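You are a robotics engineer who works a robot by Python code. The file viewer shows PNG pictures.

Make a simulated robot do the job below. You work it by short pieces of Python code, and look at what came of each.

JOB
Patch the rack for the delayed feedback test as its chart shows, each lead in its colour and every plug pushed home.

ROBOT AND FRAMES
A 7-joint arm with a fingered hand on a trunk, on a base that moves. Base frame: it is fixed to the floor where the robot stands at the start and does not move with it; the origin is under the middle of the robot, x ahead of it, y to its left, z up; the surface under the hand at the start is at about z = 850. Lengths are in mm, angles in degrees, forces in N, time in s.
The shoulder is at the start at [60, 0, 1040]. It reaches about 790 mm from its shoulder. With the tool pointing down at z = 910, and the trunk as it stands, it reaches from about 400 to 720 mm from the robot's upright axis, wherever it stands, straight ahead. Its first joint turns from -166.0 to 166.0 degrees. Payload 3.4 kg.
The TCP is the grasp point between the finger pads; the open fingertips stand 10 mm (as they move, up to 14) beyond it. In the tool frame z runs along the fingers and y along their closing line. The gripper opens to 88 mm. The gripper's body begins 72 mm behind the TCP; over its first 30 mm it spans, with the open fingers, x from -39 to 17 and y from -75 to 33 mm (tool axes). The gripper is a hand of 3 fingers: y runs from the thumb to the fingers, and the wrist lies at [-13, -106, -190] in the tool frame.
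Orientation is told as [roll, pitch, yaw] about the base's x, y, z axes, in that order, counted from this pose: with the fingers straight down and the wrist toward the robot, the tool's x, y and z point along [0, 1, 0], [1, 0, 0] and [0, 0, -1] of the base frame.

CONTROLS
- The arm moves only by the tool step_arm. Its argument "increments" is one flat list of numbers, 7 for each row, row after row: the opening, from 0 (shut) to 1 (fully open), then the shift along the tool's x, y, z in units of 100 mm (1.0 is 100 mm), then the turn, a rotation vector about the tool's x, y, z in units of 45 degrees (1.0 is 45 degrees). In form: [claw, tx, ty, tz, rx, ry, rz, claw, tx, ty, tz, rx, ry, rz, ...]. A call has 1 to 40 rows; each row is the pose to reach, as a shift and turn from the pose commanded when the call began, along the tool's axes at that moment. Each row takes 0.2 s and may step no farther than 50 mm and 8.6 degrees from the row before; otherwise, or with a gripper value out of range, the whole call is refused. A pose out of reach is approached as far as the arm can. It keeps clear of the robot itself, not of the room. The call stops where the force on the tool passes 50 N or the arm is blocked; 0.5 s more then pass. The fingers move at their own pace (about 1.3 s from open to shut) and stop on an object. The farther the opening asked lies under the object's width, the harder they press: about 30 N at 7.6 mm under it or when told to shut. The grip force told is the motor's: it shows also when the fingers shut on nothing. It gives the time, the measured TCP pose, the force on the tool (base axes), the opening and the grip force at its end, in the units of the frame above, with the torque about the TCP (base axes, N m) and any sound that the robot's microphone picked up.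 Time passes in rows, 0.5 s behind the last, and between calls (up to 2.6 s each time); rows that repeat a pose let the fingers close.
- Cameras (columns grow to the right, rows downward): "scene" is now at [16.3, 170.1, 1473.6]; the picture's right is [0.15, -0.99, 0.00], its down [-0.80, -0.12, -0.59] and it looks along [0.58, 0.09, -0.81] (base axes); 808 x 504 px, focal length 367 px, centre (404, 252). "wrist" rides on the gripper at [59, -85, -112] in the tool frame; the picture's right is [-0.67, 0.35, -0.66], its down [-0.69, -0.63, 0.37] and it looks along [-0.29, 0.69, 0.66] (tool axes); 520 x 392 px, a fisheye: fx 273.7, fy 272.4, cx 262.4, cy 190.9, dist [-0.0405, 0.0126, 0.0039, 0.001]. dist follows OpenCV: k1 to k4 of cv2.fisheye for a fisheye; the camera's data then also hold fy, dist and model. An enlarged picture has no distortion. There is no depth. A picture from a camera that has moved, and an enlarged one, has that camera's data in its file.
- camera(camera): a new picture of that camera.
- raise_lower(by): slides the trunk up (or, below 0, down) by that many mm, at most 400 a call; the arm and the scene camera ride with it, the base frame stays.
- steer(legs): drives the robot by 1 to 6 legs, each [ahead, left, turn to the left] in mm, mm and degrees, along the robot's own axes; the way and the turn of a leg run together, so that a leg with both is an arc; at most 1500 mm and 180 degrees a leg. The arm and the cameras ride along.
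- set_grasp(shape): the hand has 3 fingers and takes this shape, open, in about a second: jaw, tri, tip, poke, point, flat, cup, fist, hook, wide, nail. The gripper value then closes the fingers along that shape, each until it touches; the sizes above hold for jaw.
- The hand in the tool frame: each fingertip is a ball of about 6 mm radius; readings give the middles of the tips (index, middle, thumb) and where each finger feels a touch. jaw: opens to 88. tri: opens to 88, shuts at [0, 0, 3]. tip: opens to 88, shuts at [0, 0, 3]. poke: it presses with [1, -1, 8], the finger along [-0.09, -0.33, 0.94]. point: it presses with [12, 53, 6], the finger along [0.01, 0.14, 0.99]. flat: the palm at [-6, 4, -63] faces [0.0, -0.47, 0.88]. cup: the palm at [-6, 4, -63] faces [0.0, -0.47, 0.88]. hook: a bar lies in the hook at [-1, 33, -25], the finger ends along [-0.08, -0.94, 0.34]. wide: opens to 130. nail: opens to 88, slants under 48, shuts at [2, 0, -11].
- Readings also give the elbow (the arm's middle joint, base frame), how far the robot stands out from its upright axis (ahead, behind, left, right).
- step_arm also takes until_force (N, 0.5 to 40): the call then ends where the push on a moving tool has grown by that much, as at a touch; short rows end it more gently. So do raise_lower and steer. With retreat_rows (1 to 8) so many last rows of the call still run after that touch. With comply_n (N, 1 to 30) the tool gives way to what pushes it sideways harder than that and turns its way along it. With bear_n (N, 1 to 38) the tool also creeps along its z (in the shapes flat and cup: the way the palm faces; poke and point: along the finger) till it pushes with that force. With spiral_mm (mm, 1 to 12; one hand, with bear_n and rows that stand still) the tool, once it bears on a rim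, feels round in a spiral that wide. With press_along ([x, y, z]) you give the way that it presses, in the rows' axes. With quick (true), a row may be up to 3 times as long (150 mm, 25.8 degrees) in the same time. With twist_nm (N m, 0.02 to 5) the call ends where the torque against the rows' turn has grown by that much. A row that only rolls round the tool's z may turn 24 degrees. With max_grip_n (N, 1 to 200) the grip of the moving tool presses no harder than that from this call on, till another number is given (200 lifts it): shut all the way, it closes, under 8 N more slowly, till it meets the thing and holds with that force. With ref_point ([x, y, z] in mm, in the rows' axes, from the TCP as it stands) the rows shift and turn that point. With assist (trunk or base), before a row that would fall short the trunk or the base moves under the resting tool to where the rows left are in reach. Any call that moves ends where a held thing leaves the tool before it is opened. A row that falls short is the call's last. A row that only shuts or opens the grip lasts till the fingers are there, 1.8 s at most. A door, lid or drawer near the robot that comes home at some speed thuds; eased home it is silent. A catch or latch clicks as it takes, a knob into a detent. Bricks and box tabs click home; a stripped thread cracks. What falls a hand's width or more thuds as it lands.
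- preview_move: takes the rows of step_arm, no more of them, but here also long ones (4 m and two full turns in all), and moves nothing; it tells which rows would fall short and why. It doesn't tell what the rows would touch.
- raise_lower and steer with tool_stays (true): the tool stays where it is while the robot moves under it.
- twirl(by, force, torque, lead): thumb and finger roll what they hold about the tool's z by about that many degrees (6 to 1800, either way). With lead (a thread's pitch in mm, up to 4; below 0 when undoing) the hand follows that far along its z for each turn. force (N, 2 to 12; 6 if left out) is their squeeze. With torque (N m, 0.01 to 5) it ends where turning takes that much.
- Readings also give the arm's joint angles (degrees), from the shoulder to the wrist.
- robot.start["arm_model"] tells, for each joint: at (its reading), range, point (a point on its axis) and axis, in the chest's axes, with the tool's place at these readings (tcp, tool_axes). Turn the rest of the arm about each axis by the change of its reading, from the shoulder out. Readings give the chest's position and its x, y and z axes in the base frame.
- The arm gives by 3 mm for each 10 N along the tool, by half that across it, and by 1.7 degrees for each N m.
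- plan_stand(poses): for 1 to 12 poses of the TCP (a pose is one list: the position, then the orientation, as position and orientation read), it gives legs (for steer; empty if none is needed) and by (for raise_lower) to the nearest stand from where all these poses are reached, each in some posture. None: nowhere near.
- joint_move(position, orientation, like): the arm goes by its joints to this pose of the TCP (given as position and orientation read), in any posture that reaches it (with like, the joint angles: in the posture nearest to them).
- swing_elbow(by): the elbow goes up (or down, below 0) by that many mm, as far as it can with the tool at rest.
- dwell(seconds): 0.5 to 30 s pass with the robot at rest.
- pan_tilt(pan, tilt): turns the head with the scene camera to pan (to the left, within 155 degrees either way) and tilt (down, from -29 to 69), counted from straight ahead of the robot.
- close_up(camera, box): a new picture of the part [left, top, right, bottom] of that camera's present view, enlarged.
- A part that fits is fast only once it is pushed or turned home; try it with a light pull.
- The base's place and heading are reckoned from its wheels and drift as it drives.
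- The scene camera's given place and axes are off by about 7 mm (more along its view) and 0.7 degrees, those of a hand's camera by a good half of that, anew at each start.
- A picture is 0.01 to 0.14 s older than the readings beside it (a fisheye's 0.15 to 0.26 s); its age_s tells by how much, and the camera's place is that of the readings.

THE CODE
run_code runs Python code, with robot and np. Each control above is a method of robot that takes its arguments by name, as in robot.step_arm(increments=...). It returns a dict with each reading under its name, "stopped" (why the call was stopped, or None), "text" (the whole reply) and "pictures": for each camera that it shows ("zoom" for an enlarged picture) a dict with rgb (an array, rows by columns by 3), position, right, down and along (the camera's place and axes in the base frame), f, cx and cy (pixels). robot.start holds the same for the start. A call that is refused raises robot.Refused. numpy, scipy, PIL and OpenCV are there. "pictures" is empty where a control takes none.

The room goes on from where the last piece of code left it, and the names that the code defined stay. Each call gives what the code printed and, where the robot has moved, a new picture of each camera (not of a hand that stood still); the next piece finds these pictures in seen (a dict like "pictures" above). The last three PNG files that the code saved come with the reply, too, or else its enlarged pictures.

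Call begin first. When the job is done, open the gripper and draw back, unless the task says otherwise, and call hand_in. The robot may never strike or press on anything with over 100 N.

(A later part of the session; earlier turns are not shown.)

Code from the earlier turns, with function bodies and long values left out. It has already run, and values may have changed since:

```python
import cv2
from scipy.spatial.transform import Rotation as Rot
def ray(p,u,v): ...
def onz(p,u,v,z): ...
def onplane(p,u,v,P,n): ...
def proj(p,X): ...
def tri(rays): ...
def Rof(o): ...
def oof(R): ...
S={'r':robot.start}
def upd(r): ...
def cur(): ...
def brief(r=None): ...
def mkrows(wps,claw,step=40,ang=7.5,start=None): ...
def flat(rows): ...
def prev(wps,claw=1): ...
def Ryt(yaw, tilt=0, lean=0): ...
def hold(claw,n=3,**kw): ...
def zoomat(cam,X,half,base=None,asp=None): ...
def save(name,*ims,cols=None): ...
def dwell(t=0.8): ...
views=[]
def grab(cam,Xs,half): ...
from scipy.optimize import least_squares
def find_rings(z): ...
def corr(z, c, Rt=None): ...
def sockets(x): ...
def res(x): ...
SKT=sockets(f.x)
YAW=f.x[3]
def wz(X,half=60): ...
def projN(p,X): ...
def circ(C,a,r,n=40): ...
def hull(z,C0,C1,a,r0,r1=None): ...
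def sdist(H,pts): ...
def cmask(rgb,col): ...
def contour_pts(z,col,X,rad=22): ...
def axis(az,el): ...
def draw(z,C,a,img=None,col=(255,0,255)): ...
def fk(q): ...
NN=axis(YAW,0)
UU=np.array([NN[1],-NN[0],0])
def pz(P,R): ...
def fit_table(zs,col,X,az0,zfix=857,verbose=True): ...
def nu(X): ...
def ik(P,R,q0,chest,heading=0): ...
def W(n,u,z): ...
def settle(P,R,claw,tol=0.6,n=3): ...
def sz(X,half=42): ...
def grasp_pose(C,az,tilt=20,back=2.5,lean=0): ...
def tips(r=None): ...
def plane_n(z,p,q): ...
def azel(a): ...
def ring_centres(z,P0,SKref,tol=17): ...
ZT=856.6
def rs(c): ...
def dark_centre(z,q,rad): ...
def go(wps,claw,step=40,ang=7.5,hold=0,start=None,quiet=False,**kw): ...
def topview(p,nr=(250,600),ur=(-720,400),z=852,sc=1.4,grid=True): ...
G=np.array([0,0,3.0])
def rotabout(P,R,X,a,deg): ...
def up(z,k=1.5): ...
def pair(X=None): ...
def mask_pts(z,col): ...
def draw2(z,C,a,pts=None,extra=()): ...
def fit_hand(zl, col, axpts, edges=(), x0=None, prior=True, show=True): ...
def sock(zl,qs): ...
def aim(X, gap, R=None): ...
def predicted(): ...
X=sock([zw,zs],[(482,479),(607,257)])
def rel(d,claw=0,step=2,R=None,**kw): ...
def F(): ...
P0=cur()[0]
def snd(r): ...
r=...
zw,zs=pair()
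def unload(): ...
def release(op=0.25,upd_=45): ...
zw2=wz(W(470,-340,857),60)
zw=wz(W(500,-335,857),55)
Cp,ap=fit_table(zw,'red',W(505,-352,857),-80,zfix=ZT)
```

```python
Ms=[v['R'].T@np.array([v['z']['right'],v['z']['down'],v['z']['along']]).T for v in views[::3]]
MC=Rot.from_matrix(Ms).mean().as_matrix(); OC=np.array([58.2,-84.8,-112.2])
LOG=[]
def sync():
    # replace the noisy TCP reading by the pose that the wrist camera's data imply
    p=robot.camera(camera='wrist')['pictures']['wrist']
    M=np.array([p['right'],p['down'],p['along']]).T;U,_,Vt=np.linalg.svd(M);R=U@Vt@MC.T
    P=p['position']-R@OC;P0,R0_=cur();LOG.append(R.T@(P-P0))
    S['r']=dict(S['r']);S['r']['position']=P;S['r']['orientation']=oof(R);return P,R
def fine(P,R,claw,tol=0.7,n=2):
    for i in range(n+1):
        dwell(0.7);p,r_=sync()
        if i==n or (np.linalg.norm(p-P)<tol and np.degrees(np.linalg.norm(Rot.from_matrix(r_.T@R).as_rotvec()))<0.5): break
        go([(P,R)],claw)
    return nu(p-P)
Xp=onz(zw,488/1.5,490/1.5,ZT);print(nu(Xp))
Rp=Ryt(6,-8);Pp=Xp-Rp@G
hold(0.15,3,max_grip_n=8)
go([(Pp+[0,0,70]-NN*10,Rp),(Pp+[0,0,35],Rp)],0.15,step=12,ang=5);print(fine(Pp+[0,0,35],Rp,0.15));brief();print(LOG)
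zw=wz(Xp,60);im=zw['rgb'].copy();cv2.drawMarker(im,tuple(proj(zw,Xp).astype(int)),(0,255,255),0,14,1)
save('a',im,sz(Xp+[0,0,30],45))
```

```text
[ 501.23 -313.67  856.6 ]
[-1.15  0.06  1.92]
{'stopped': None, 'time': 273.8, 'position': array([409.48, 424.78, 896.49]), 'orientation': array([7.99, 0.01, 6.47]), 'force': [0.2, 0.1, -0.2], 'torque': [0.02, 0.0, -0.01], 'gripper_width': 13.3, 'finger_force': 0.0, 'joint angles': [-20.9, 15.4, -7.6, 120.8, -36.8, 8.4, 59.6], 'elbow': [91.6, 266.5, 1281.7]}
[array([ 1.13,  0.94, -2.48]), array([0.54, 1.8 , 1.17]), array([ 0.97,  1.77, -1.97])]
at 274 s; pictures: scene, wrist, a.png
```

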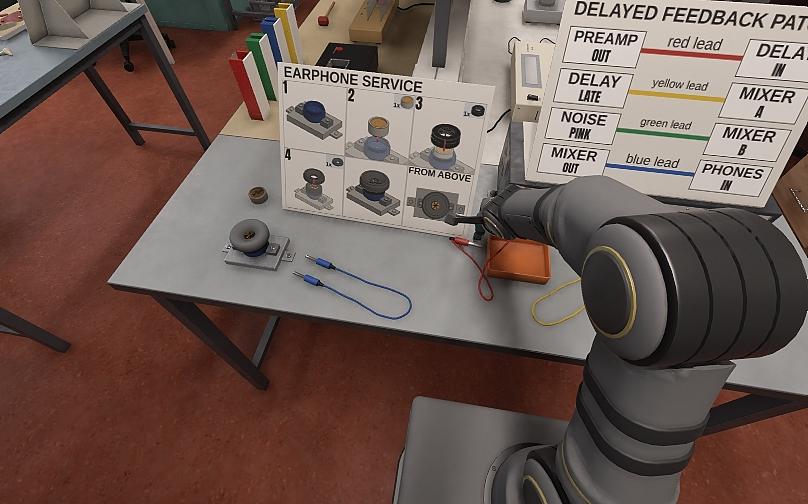

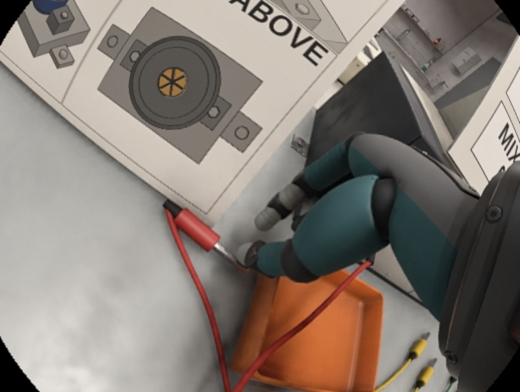

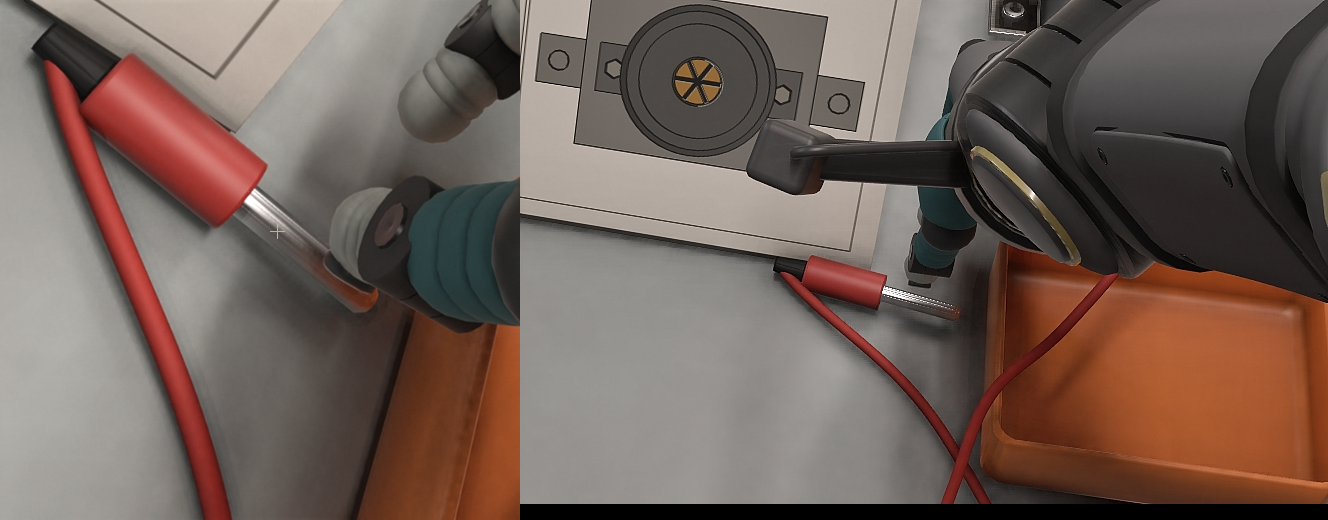

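```python
def sync():
    p=robot.camera(camera='wrist')['pictures']['wrist']
    M=np.array([p['right'],p['down'],p['along']]).T;U,_,Vt=np.linalg.svd(M);R=U@Vt@MC.T
    P=p['position']-R@OC;P0,R0_=cur();LOG.append(R.T@(P-P0))
    P=0.6*P+0.4*P0
    S['r']=dict(S['r']);S['r']['position']=P;S['r']['orientation']=oof(R);return P,R
r=go([(Pp+[0,0,-3],Rp)],0.15,step=2,until_force=2);tips();print(Pp)
i0=wz(Xp,60)
hold(0,5,max_grip_n=8);tips()
save('a',i0,wz(Xp,60))
```

```text
STOPPED stopped in row 20: the force on the tool changed by as much as was asked; the commanded pose now lies on the r
{'position': [407.9, 423.2, 859.6], 'force': [0.4, -0.1, 2.3], 'torque': [0.03, 0.04, 0.02], 'gripper_width': 13.4, 'finger_force': 0.1, 'fingertips': [[1.5, 12.0, 3.1], [-7.8, -2.7, -39.2], [0.1, -12.6, 2.7]], 'touch': [None, None, [-5.1, -14.9, 10.6]]}
[410.58 425.12 859.57]
{'position': [409.2, 423.2, 859.2], 'force': [0.3, -0.7, 0.2], 'torque': [-0.03, -0.02, 0.03], 'gripper_width': 1.8, 'finger_force': 7.7, 'fingertips': [[0.7, 6.7, 4.5], [-6.7, -2.4, -44.6], [0.1, -6.9, 1.6]], 'touch': [[0.7, 4.3, 4.3], None, [0.3, -1.9, 3.4]]}
at 280 s; pictures: scene, wrist, a.png
```

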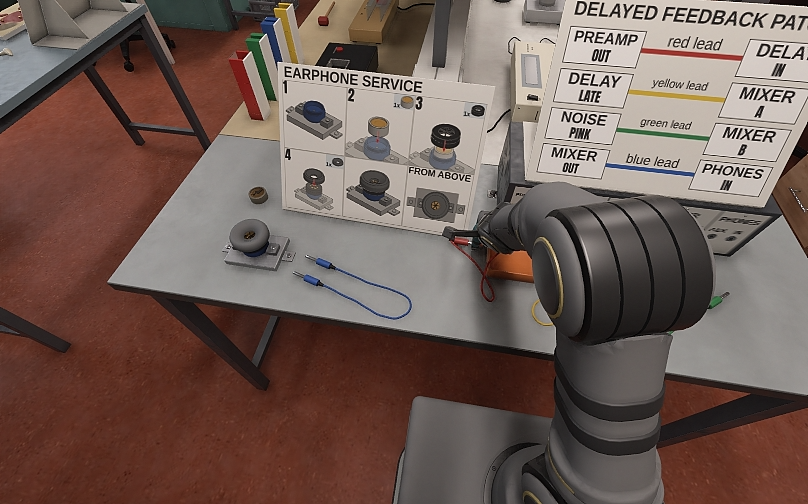

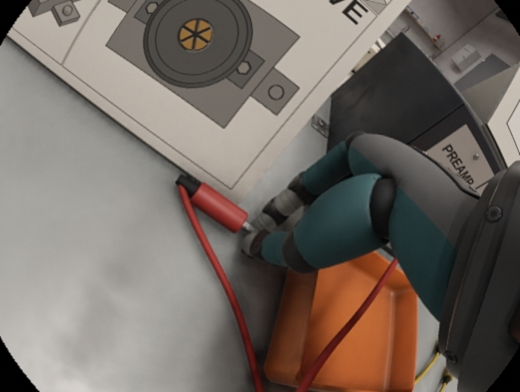

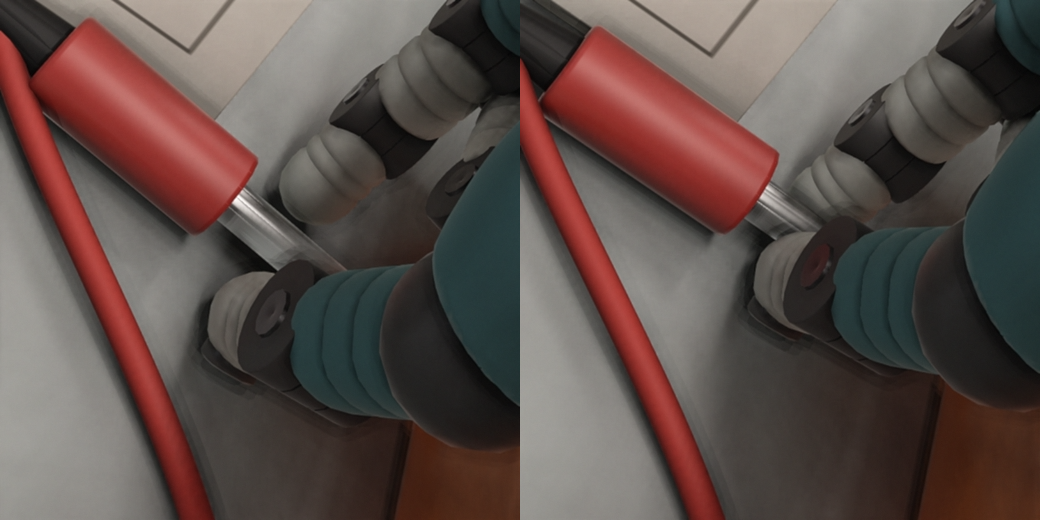

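```python
P,R=cur()
path=[(P+[0,0,3]-NN*4,Ryt(10,-8)),(W(480,-320,863),Ryt(26,-8)),(W(458,-328,862.5),Ryt(45,-8))]
go(path,0,step=3,ang=2.5);dwell(1);tips();brief()
save('a',wz(cur()[0],85),sz(cur()[0],50))
```

```text
{'position': [365.1, 429.8, 862.9], 'force': [-1.1, 0.3, 0.4], 'torque': [0.01, -0.04, 0.02], 'gripper_width': 1.6, 'finger_force': 8.2, 'fingertips': [[3.0, 7.6, 4.6], [-7.4, -1.7, -48.2], [2.3, -7.0, 2.3]], 'touch': [[1.2, 4.4, 4.1], None, [2.1, -2.2, 3.3]]}
{'stopped': None, 'time': 284.7, 'position': [365.1, 429.8, 862.9], 'orientation': [8.0, 0.0, 44.6], 'force': [-1.1, 0.3, 0.4], 'torque': [0.01, -0.04, 0.02], 'gripper_width': 1.6, 'finger_force': 8.2, 'joint angles': [52.5, 38.4, 65.5, 124.0, -56.6, 11.7, 23.4], 'elbow': [160.0, 130.6, 1234.7]}
at 285 s; pictures: scene, wrist, a.png
```

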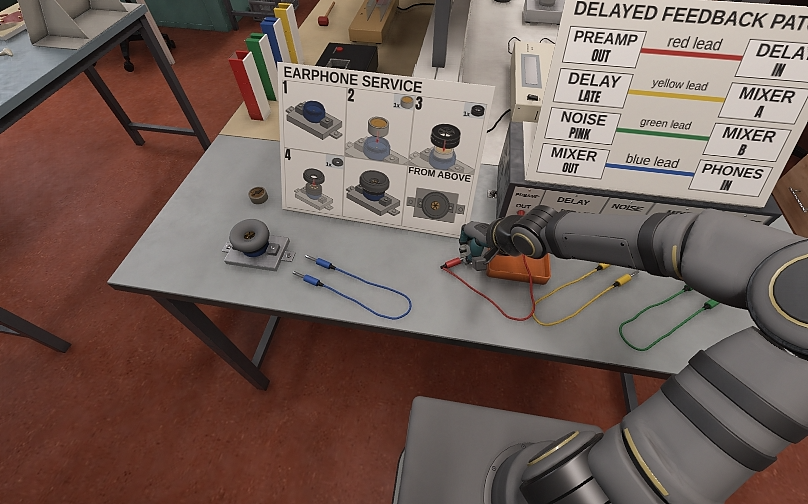

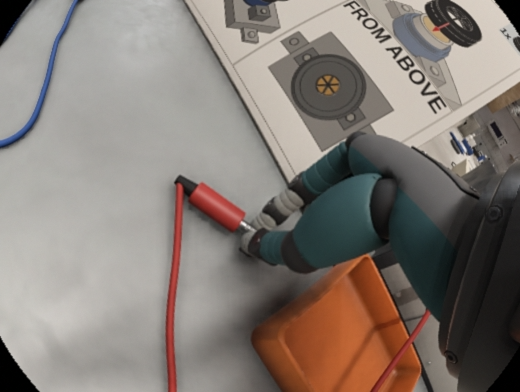

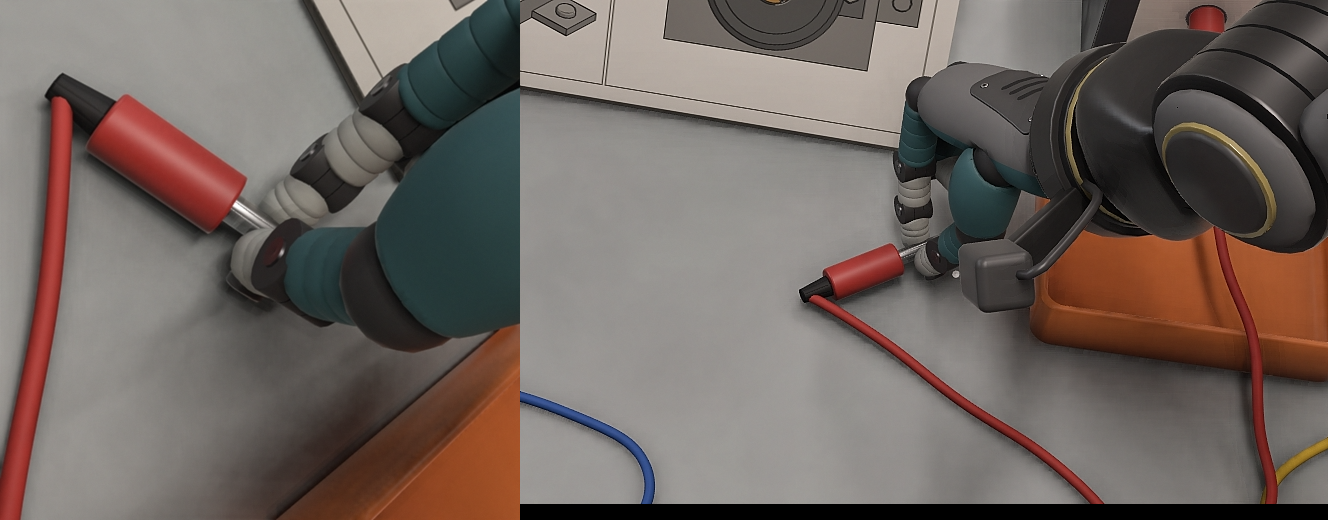

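```python
rel([0,0,-3],step=1,until_force=1.5,quiet=True)
hold(0.2,4);dwell(1)
P,R=cur();i0=wz(P,85)
go([(P+[0,0,40],R)],0.27,step=8);dwell(1.5)
i1=wz(P,85)
save('a',i0,i1)
```

```text
at 292 s; pictures: scene, wrist, a.png
```

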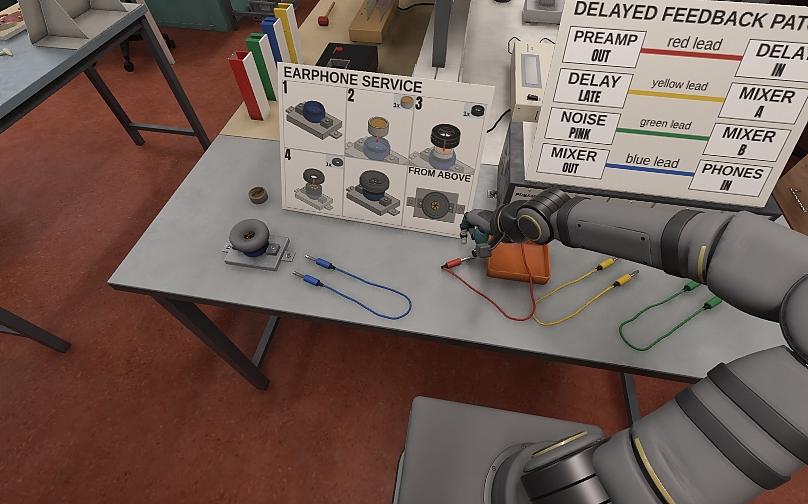

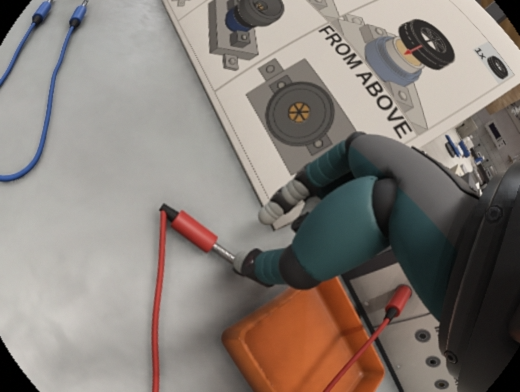

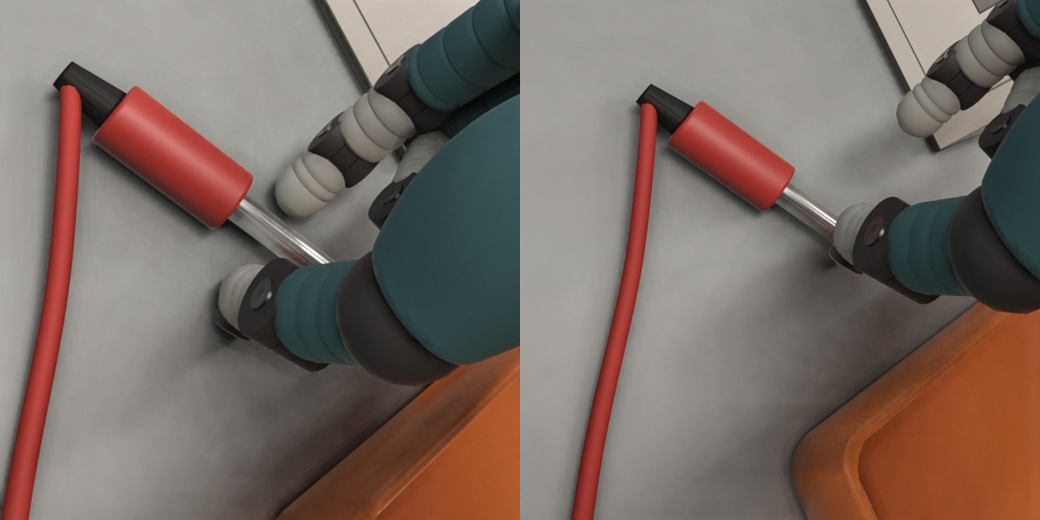

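```python
def barrel_pts(z,col,X):
    m=cmask(z['rgb'],col);sc=z['f']/np.dot(X-z['position'],z['along'])
    K=lambda mm:cv2.getStructuringElement(cv2.MORPH_ELLIPSE,(max(3,int(sc*mm)|1),)*2)
    m=cv2.morphologyEx(m,cv2.MORPH_CLOSE,K(0.8))
    cs,_=cv2.findContours(m,cv2.RETR_CCOMP,cv2.CHAIN_APPROX_NONE)
    for c in cs:
        if cv2.contourArea(c)<(sc*8)**2: cv2.drawContours(m,[c],-1,1,-1)
    o=cv2.morphologyEx(m,cv2.MORPH_OPEN,K(7.5))
    n,lab,st,cen=cv2.connectedComponentsWithStats(o);c=proj(z,X)
    i=min(range(1,n),key=lambda i:np.linalg.norm(cen[i]-c))
    core=(lab==i).astype(np.uint8);near=cv2.dilate(core,K(3.5))
    cs,_=cv2.findContours(m,cv2.RETR_LIST,cv2.CHAIN_APPROX_NONE)
    p=np.vstack([c[:,0,:] for c in cs]);p=p[near[p[:,1],p[:,0]]>0].astype(float)
    H,W_=m.shape;p=p[(p[:,0]>1)&(p[:,1]>1)&(p[:,0]<W_-2)&(p[:,1]<H-2)]
    return p[::2],cen[i],sc
def fit_table(z,col,X,az0,zfix=None,verbose=True):
    zfix=zfix or ZT
    p,c0,sc=barrel_pts(z,col,np.array(X,float));X0=onz(z,*c0,zfix)
    def rs(x):
        C=np.array([x[0],x[1],zfix]);a=axis(x[2],0);return sdist(hull(z,C-a*15,C+a*15,a,6.9),p)/sc
    best=None
    for da in (0,-25,25):
        x=least_squares(rs,[X0[0],X0[1],az0+da],loss='soft_l1',f_scale=0.5,diff_step=1e-5).x
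        g=least_squares(rs,x,loss='cauchy',f_scale=0.25,diff_step=1e-5)
        if best is None or g.cost<best.cost: best=g
    C=np.array([*best.x[:2],zfix])
    if verbose: print(col,nu(C),'az %.1f'%best.x[2],'res %.2f mm'%np.median(np.abs(rs(best.x))))
    return C,best.x[2]
def hover(col,C,az,op=0.24,back=3,tilt=20,h=45,via=()):
    Pg,Rg=grasp_pose(C,az,tilt=tilt,back=back)
    go(list(via)+[(Pg+[0,0,h],Rg)],op,step=18,ang=5);dwell(1.2);sync()
    z=wz(C,58);C,az=fit_table(z,col,C,az);return C,az,z
C,az=fit_table(i1,'red',onz(i1,210,155,ZT),-45)
C,az,z=hover('red',C,az,op=0.23,back=1);brief()
save('a',draw2(z,C,axis(az,0)))
```

```text
red [ 448.01 -351.73  856.6 ] az -43.2 res 0.22 mm
red [ 448.9  -350.12  856.6 ] az -43.5 res 0.10 mm
{'stopped': None, 'time': 295.3, 'position': array([347.74, 454.14, 906.82]), 'orientation': array([-19.67,   0.1 ,  46.84]), 'force': [0.1, 0.5, -0.4], 'torque': [0.01, 0.03, 0.0], 'gripper_width': 20.7, 'finger_force': 0.0, 'joint angles': [19.8, 11.3, 48.2, 129.3, -83.7, 19.1, 61.9], 'elbow': [79.6, 229.2, 1292.2]}
at 295 s; pictures: scene, wrist, a.png
```

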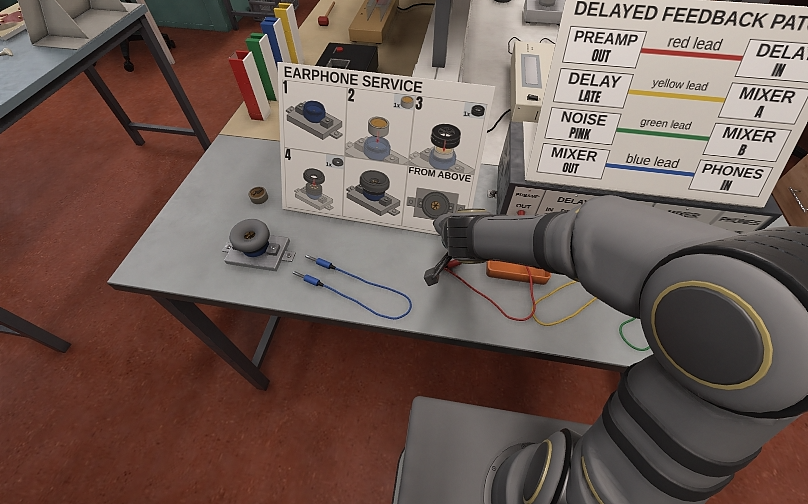

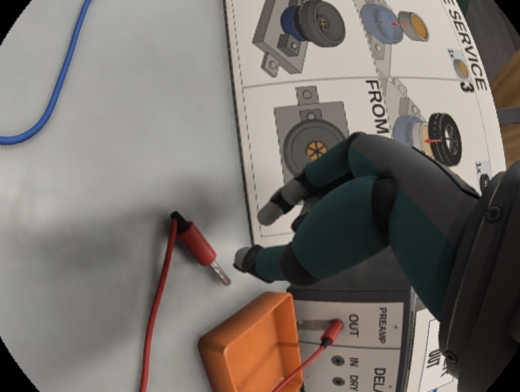

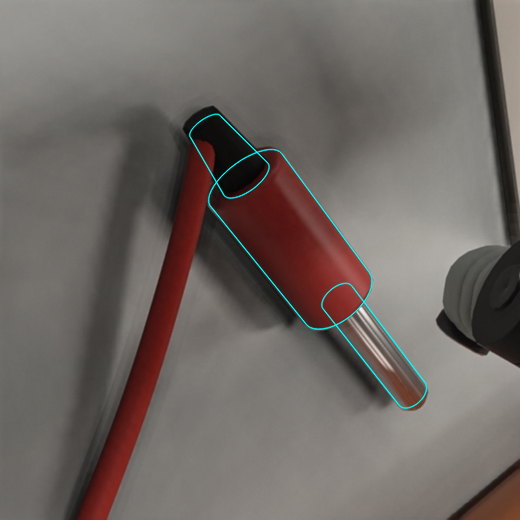

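```python
def grasp(C,az,op=0.24,back=3,tilt=20,lift=15,force=12):
    Pg,Rg=grasp_pose(C,az,tilt=tilt,back=back)
    go([(Pg+[0,0,16],Rg)],op,step=8);dwell(0.7);sync()
    r=go([(Pg+[0,0,-3],Rg)],op,step=1.5,until_force=2.5,quiet=True);print('down',r['stopped'] is not None,cur()[0]-Pg,r['touch'])
    i0=wz(C,58)
    if cur()[0][2]-Pg[2]>5: print('TOO HIGH');return [i0]
    hold(0,6,max_grip_n=8);hold(0,2,max_grip_n=force);tips()
    rel([0,0,lift],step=5);dwell(0.6);tips();P,R=cur()
    return [i0,wz(P+R@[-12,0,8],62)]
save('a',*grasp(C,az,op=0.23,back=1.5,force=14))
```

```text
down True [-1.41  0.11  1.98] [[1.5, 17.5, 10.9], None, None]
{'position': [347.8, 449.9, 861.9], 'force': [-0.1, -0.8, 4.2], 'torque': [0.02, 0.0, 0.04], 'gripper_width': 4.2, 'finger_force': 10.5, 'fingertips': [[2.1, 8.9, 4.4], [-8.2, -1.9, -49.3], [0.2, -12.2, 3.3]], 'touch': [[1.7, 7.2, 6.0], None, [-0.2, -7.8, 2.7]]}
{'position': [349.6, 449.7, 876.7], 'force': [0.3, 0.8, 0.4], 'torque': [-0.01, 0.0, -0.01], 'gripper_width': 5.2, 'finger_force': 6.5, 'fingertips': [[0.2, 9.2, 3.4], [-8.2, -1.9, -49.3], [0.8, -12.3, 3.1]], 'touch': [[-0.5, 6.5, 3.8], None, [0.4, -7.8, 3.0]]}
at 306 s; pictures: scene, wrist, a.png
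```

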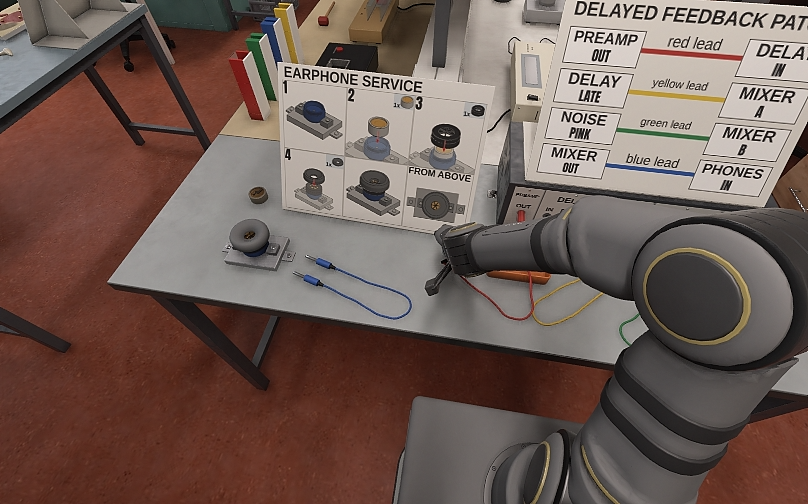

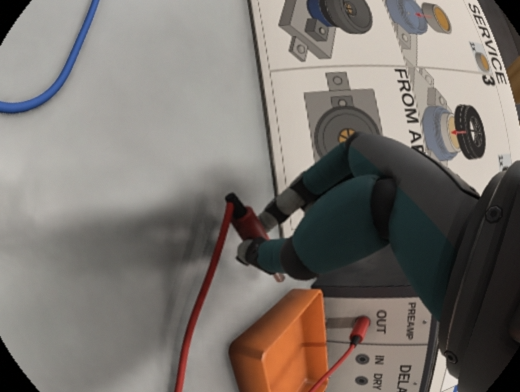

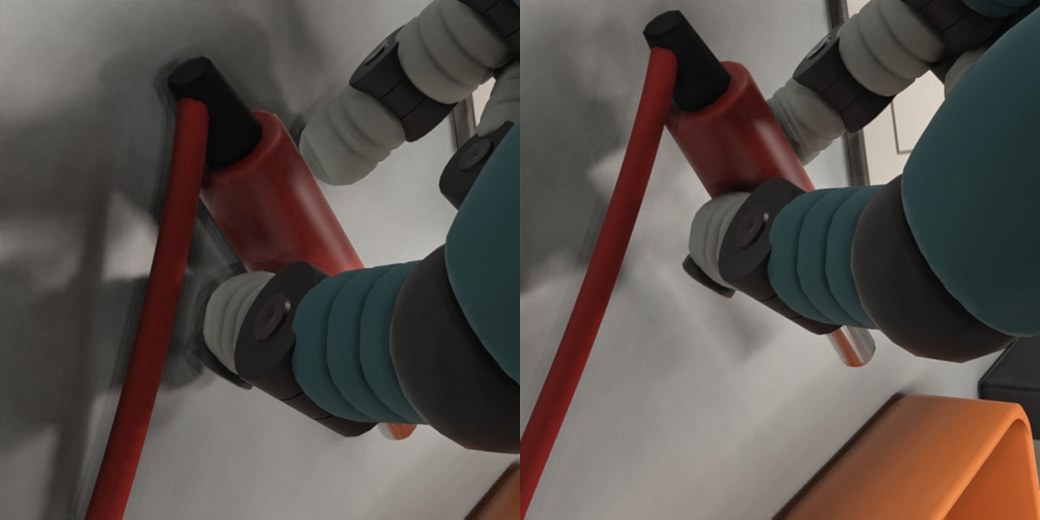

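```python
def Rins(lean=22,tilt=20): return Rot.from_rotvec(NN*np.radians(lean)).as_matrix()@Ryt(YAW+90,tilt)
P,R=cur()
DX=X-SKT['PRE'];print(nu(DX))
tgt=SKT['DIN']+DX
path=[(P+[0,0,60],R),(W(455,-290,960),Ryt(62,20)),(W(465,-226,965),Ryt(85,20)),(W(475,-180,945),Rins(8)),(tgt-NN*66+[0,0,3],Rins(22))]
prev(path,0)
r=go(path,0,step=8,ang=3.5);dwell(1);brief();tips();sync()
zw,zs=pair()
save('a',zw);save('b',zs)
```

```text
[ 1.09 -0.76 -0.51]
every row is in reach
fingertips at the last pose, as now bent (base frame): [[438.0, 299.0, 910.0], [435.0, 268.0, 954.0], [442.0, 280.0, 902.0]]
{'stopped': None, 'time': 315.5, 'position': [440.1, 286.8, 909.4], 'orientation': [-20.0, -22.2, 104.0], 'force': [-0.9, -0.3, 0.1], 'torque': [-0.04, 0.0, -0.02], 'gripper_width': 5.1, 'finger_force': 6.8, 'joint angles': [43.6, 38.8, 20.2, 96.3, 53.0, 70.1, -149.0], 'elbow': [175.1, 129.1, 1224.5]}
{'position': [440.1, 286.8, 909.4], 'force': [-0.9, -0.3, 0.1], 'torque': [-0.04, 0.0, -0.02], 'gripper_width': 5.1, 'finger_force': 6.8, 'fingertips': [[0.2, 9.2, 3.4], [-8.2, -1.9, -49.3], [-0.5, -11.9, 3.7]], 'touch': [[-0.4, 6.1, 4.6], None, [0.1, -8.3, 3.2]]}
at 316 s; pictures: scene, wrist, a.png, b.png
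```

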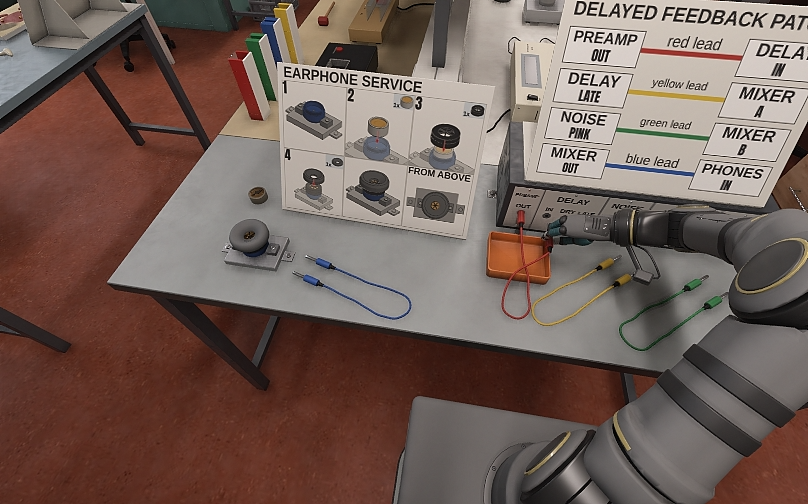

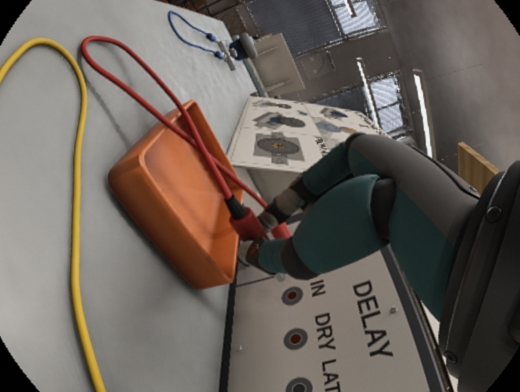

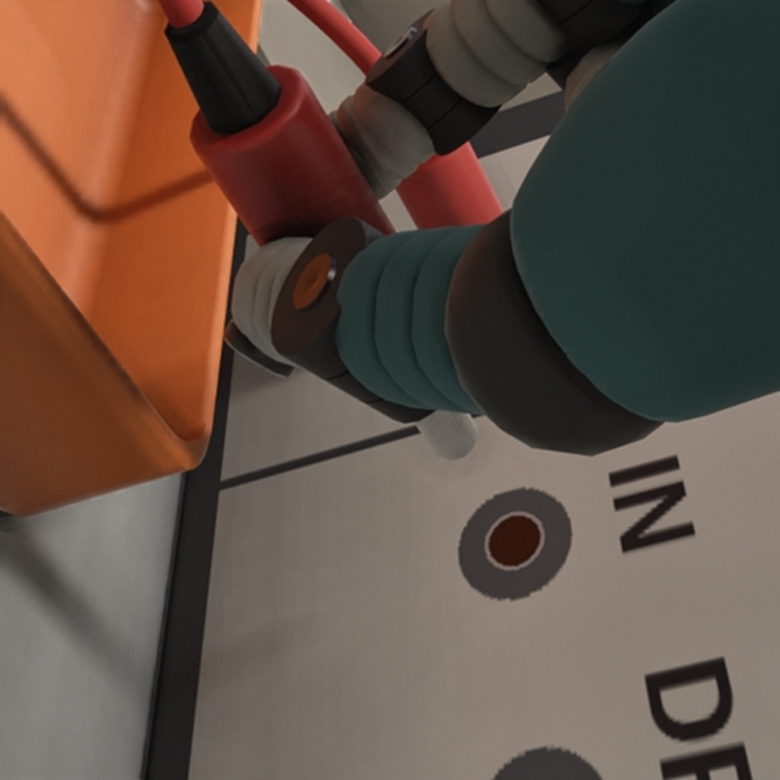

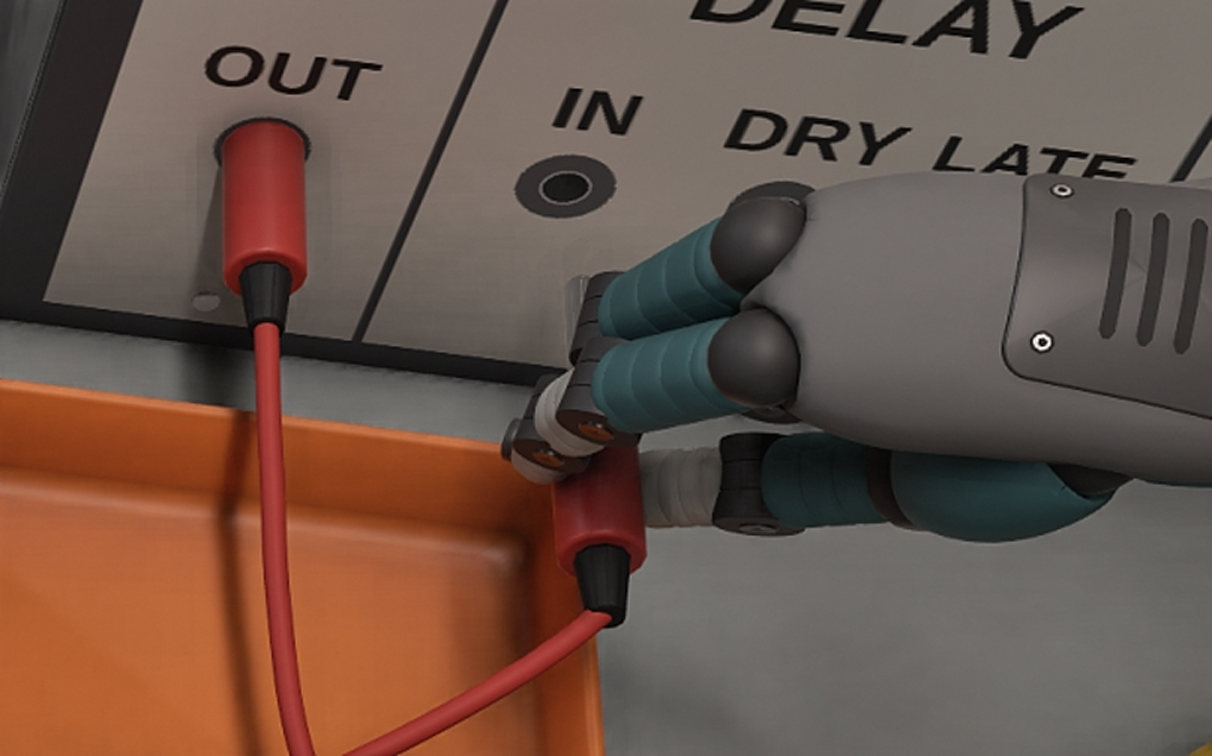

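```python
def draw2(z,C,a,pts=None,extra=()):
    img=z['rgb'].copy()
    Hs=[hull(z,C-a*15,C+a*15,a,7),hull(z,C+a*15,C+a*43.5,a,3.15),hull(z,C-a*28,C-a*15,a,3,4.3)]
    for H in Hs: cv2.polylines(img,[(H*16).astype(np.int32)],True,(0,255,255),1,cv2.LINE_AA,4)
    if pts is not None:
        for p in pts[::3]: cv2.circle(img,tuple(p.astype(int)),1,(255,255,0),-1)
    for X in extra: cv2.drawMarker(img,tuple(proj(z,X).round().astype(int)),(255,0,255),cv2.MARKER_CROSS,12,1)
    return img
def tie(zw,zs,qw,qs):
    # triangulate the socket, then shift both cameras so that their rays meet there exactly
    X=sock([zw,zs],[qw,qs]);out=[]
    for z,q in ((zw,qw),(zs,qs)):
        o,d=ray(z,*q);v=(X-o)-d*((X-o)@d);z=dict(z);z['position']=z['position']+v;out.append(z)
    return X,out[0],out[1]
def showfit(zw,zs,C,a,X):
    u=int(proj(zs,C)[0]);l=min(max(0,u-250),zs['rgb'].shape[1]-500)
    save('f',draw2(zw,C,a,S['cp'][0],[X]),draw2(zs,C,a,S['cp'][1],[X])[:,l:l+500])
    print('tip-socket',nu(C+a*45-X))
X,zw,zs=tie(zw,zs,(515,542),(565,187))
C,a=fit_hand([zw,zs],'red',[(0,(453,435),42),(0,(192,20),-28),(1,(604,614),-28)],[(1,(555,520),7),(1,(645,520),7),(1,(639,450),7),(1,(566,300),3.15)])
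showfit(zw,zs,C,a,X)
Pa,Ra=aim(X,6);go([(Pa,Ra)],0,step=4,ang=2);dwell(1);sync()
zw,zs=pair();save('a',zw);save('b',zs)
```

```text
socket [ 563.91 -175.37  908.32] [1.25 1.25]
inhand [ 0.58  0.77  1.26 20.12  0.34] world az/el [14.2  0.1] cost 25.5 tip [ 541.66 -173.47  909.26]
tip-socket [-22.25   1.9    0.94]
at 318 s; pictures: scene, wrist, f.png, a.png, b.png
```

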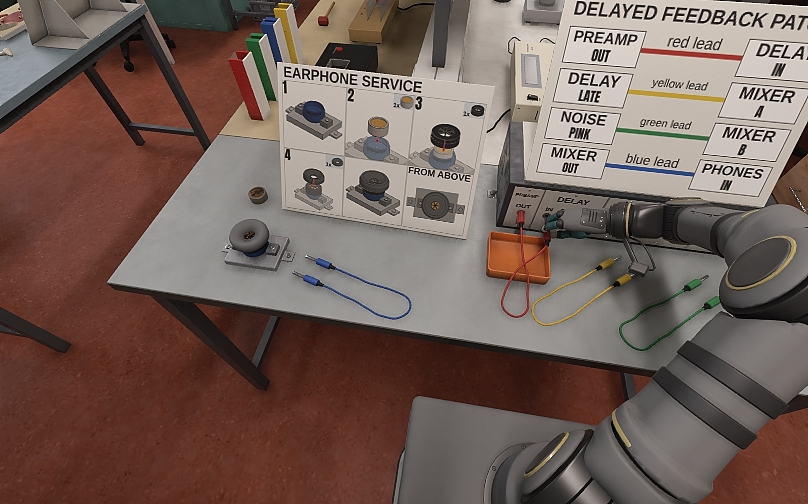

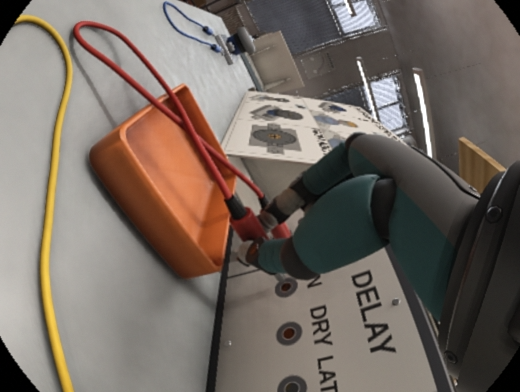

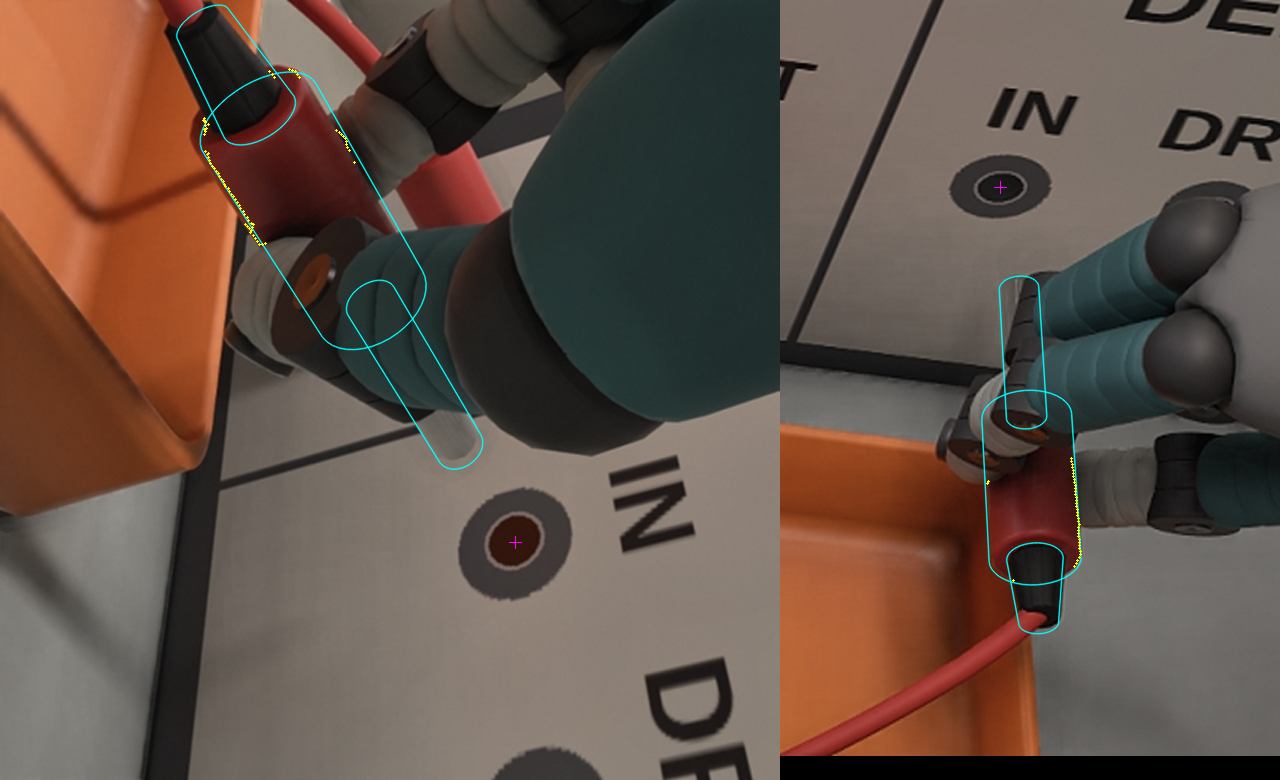

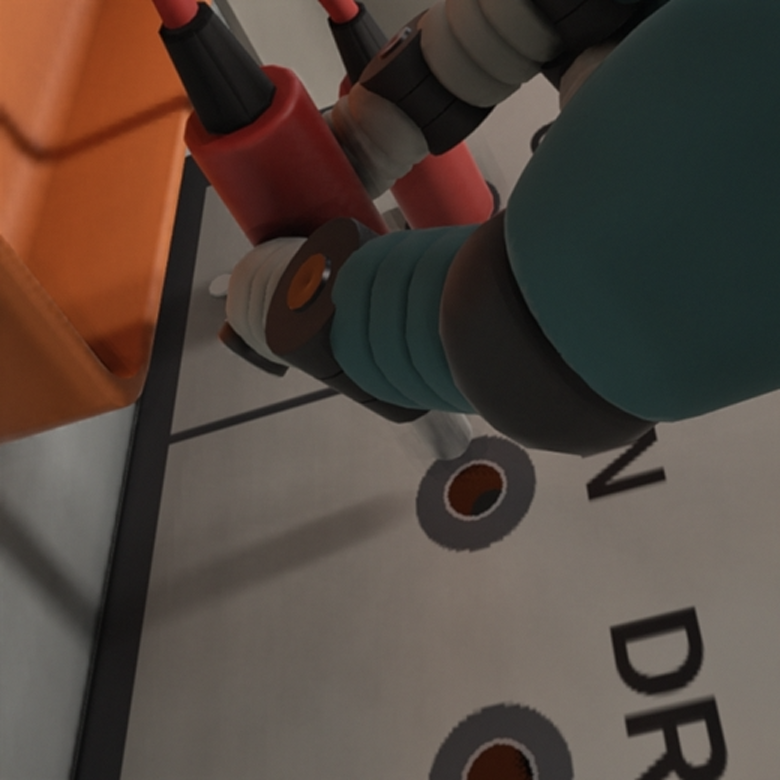

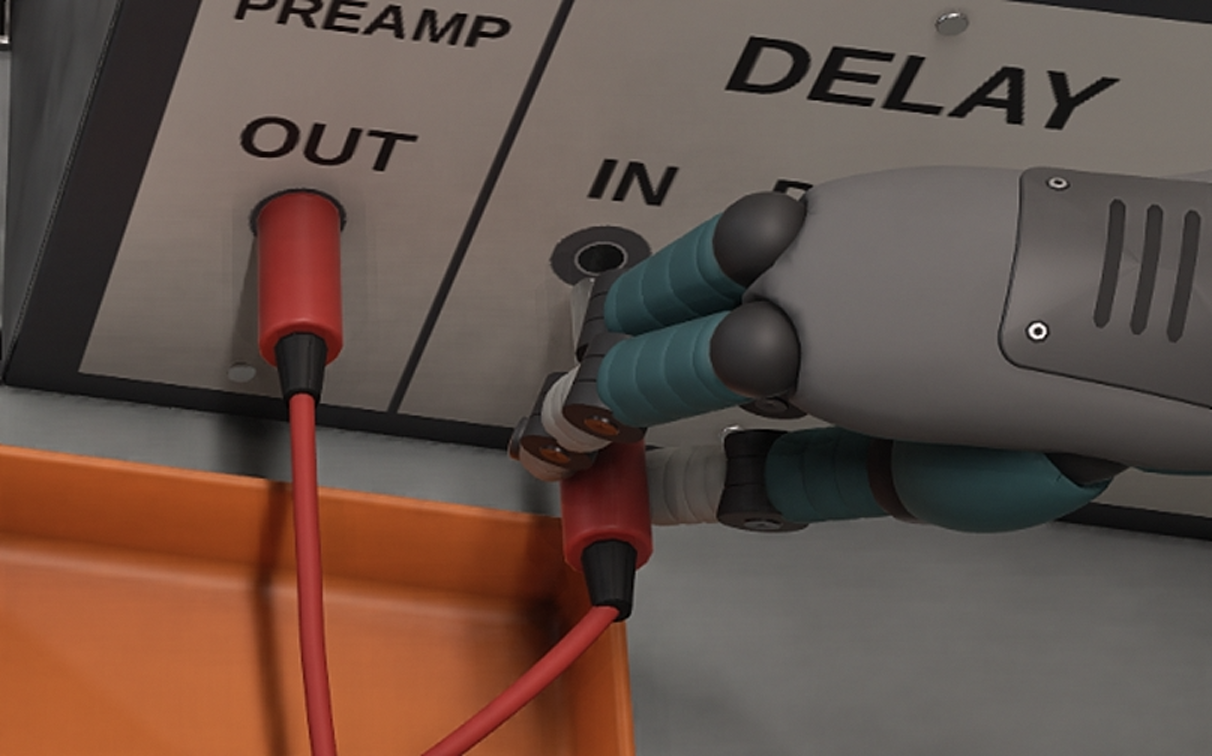

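```python
_mp=mask_pts
def mask_pts(z,col): return np.zeros((0,2)) if col is None else _mp(z,col)
X,zw,zs=tie(zw,zs,(475,490),(601,258))
C,a=fit_hand([zw,zs],None,[(0,(448,436),42),(0,(187,20),-28),(1,(610,607),-28)],[(0,(192,160),7),(0,(245,240),7),(0,(305,88),7),(0,(385,228),7),(1,(563,530),7),(1,(561,485),7),(1,(652,535),7),(1,(645,450),7),(1,(571,305),3.15)])
showfit(zw,zs,C,a,X)
```

```text
socket [ 563.93 -175.49  907.47] [0.61 0.61]
inhand [-0.11  0.09  2.56 20.06  0.77] world az/el [14.7  0.2] cost 21.2 tip [ 558.19 -177.41  906.9 ]
tip-socket [-5.74 -1.91 -0.58]
at 318 s; pictures: f.png
```

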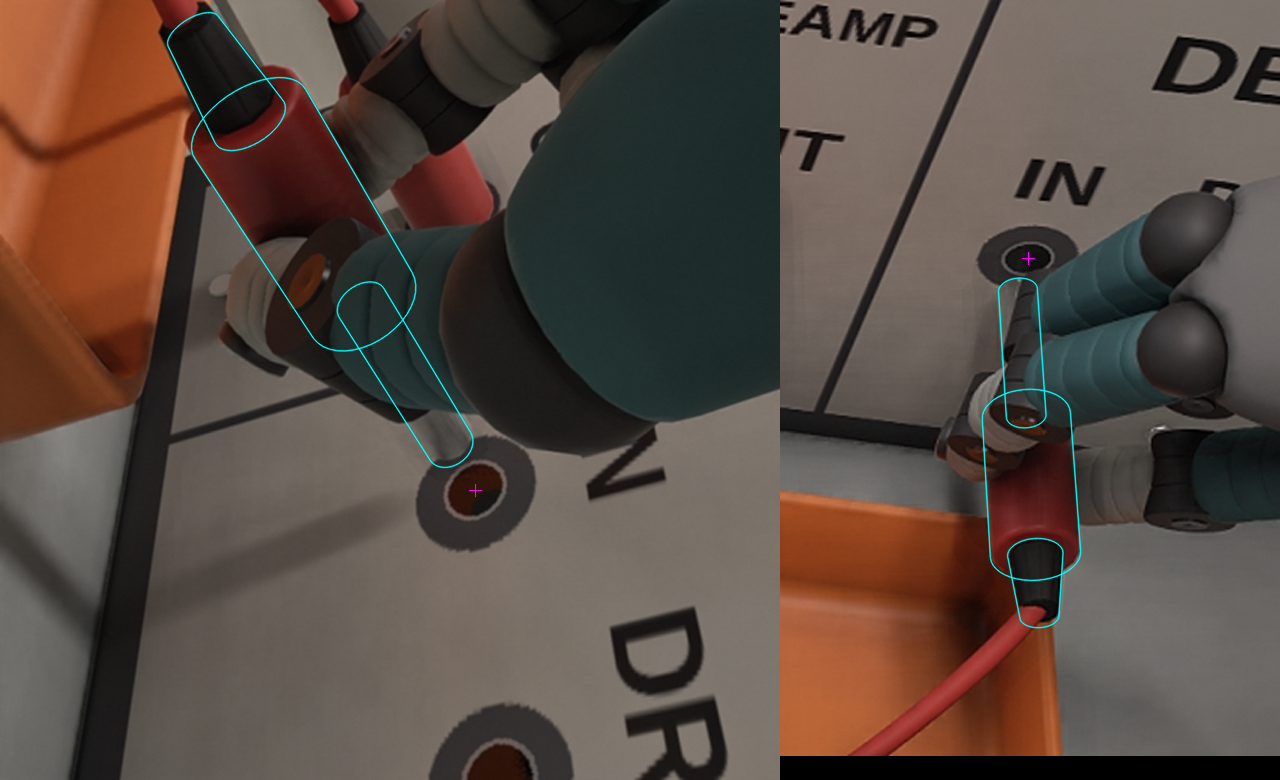

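```python
def insert(gap,fmax=15):
    P0=cur()[0];heard=[]
    r=rel(NN*(gap+9),step=1,until_force=3.5,quiet=True);dwell(0.6)
    t=(cur()[0]-P0)@NN;print('first',r['stopped'] is not None,round(t-gap,1),F())
    if t-gap<5.5: return False
    cmd=gap+9 if not r['stopped'] else t
    hold(0,2,max_grip_n=24)
    for i in range(14):
        d=4 if cmd-gap<24 else 2
        r=rel(NN*d,step=1,until_force=9,hold=2,quiet=True);cmd+=d;heard+=snd(r)
        t=(cur()[0]-P0)@NN;print(round(t-gap,1),F(),r['finger_force'],snd(r),'stop' if r['stopped'] else '')
        if F()[0]<-fmax or np.abs(F()[1:]).max()>8 or t-gap>37: break
    return heard
rel(UU*1.7+[0,0,0.4],hold=1);dwell(0.5)
h=insert(5.7);print(h)
zw,zs=pair();save('a',zw,zs['rgb'][:,250:900])
```

```text
first False 9.7 [-0.09  0.13 -0.29]
13.4 [-3.22  0.   -0.17] 23.9 [] 
14.6 [-8.23  1.71  0.25] 24.1 [] 
18.6 [-6.2   0.96 -0.77] 24.2 [] 
21.3 [-9.6   2.33  0.14] 24.1 [] 
21.9 [-12.54   3.06  -0.17] 24.1 [] 
24.8 [-12.23   1.52  -0.66] 24.3 [] 
27.4 [-11.48   1.33  -0.88] 24.0 [] 
29.4 [-11.31   2.26  -0.81] 24.5 [] 
32.7 [-10.9    2.52  -1.04] 23.8 [('heard', 'snap')] 
33.0 [-12.66   2.34  -0.22] 23.4 [] 
33.3 [-15.83   2.86  -0.27] 24.4 [] 
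[('heard', 'snap')]
at 338 s; pictures: scene, wrist, a.png
```

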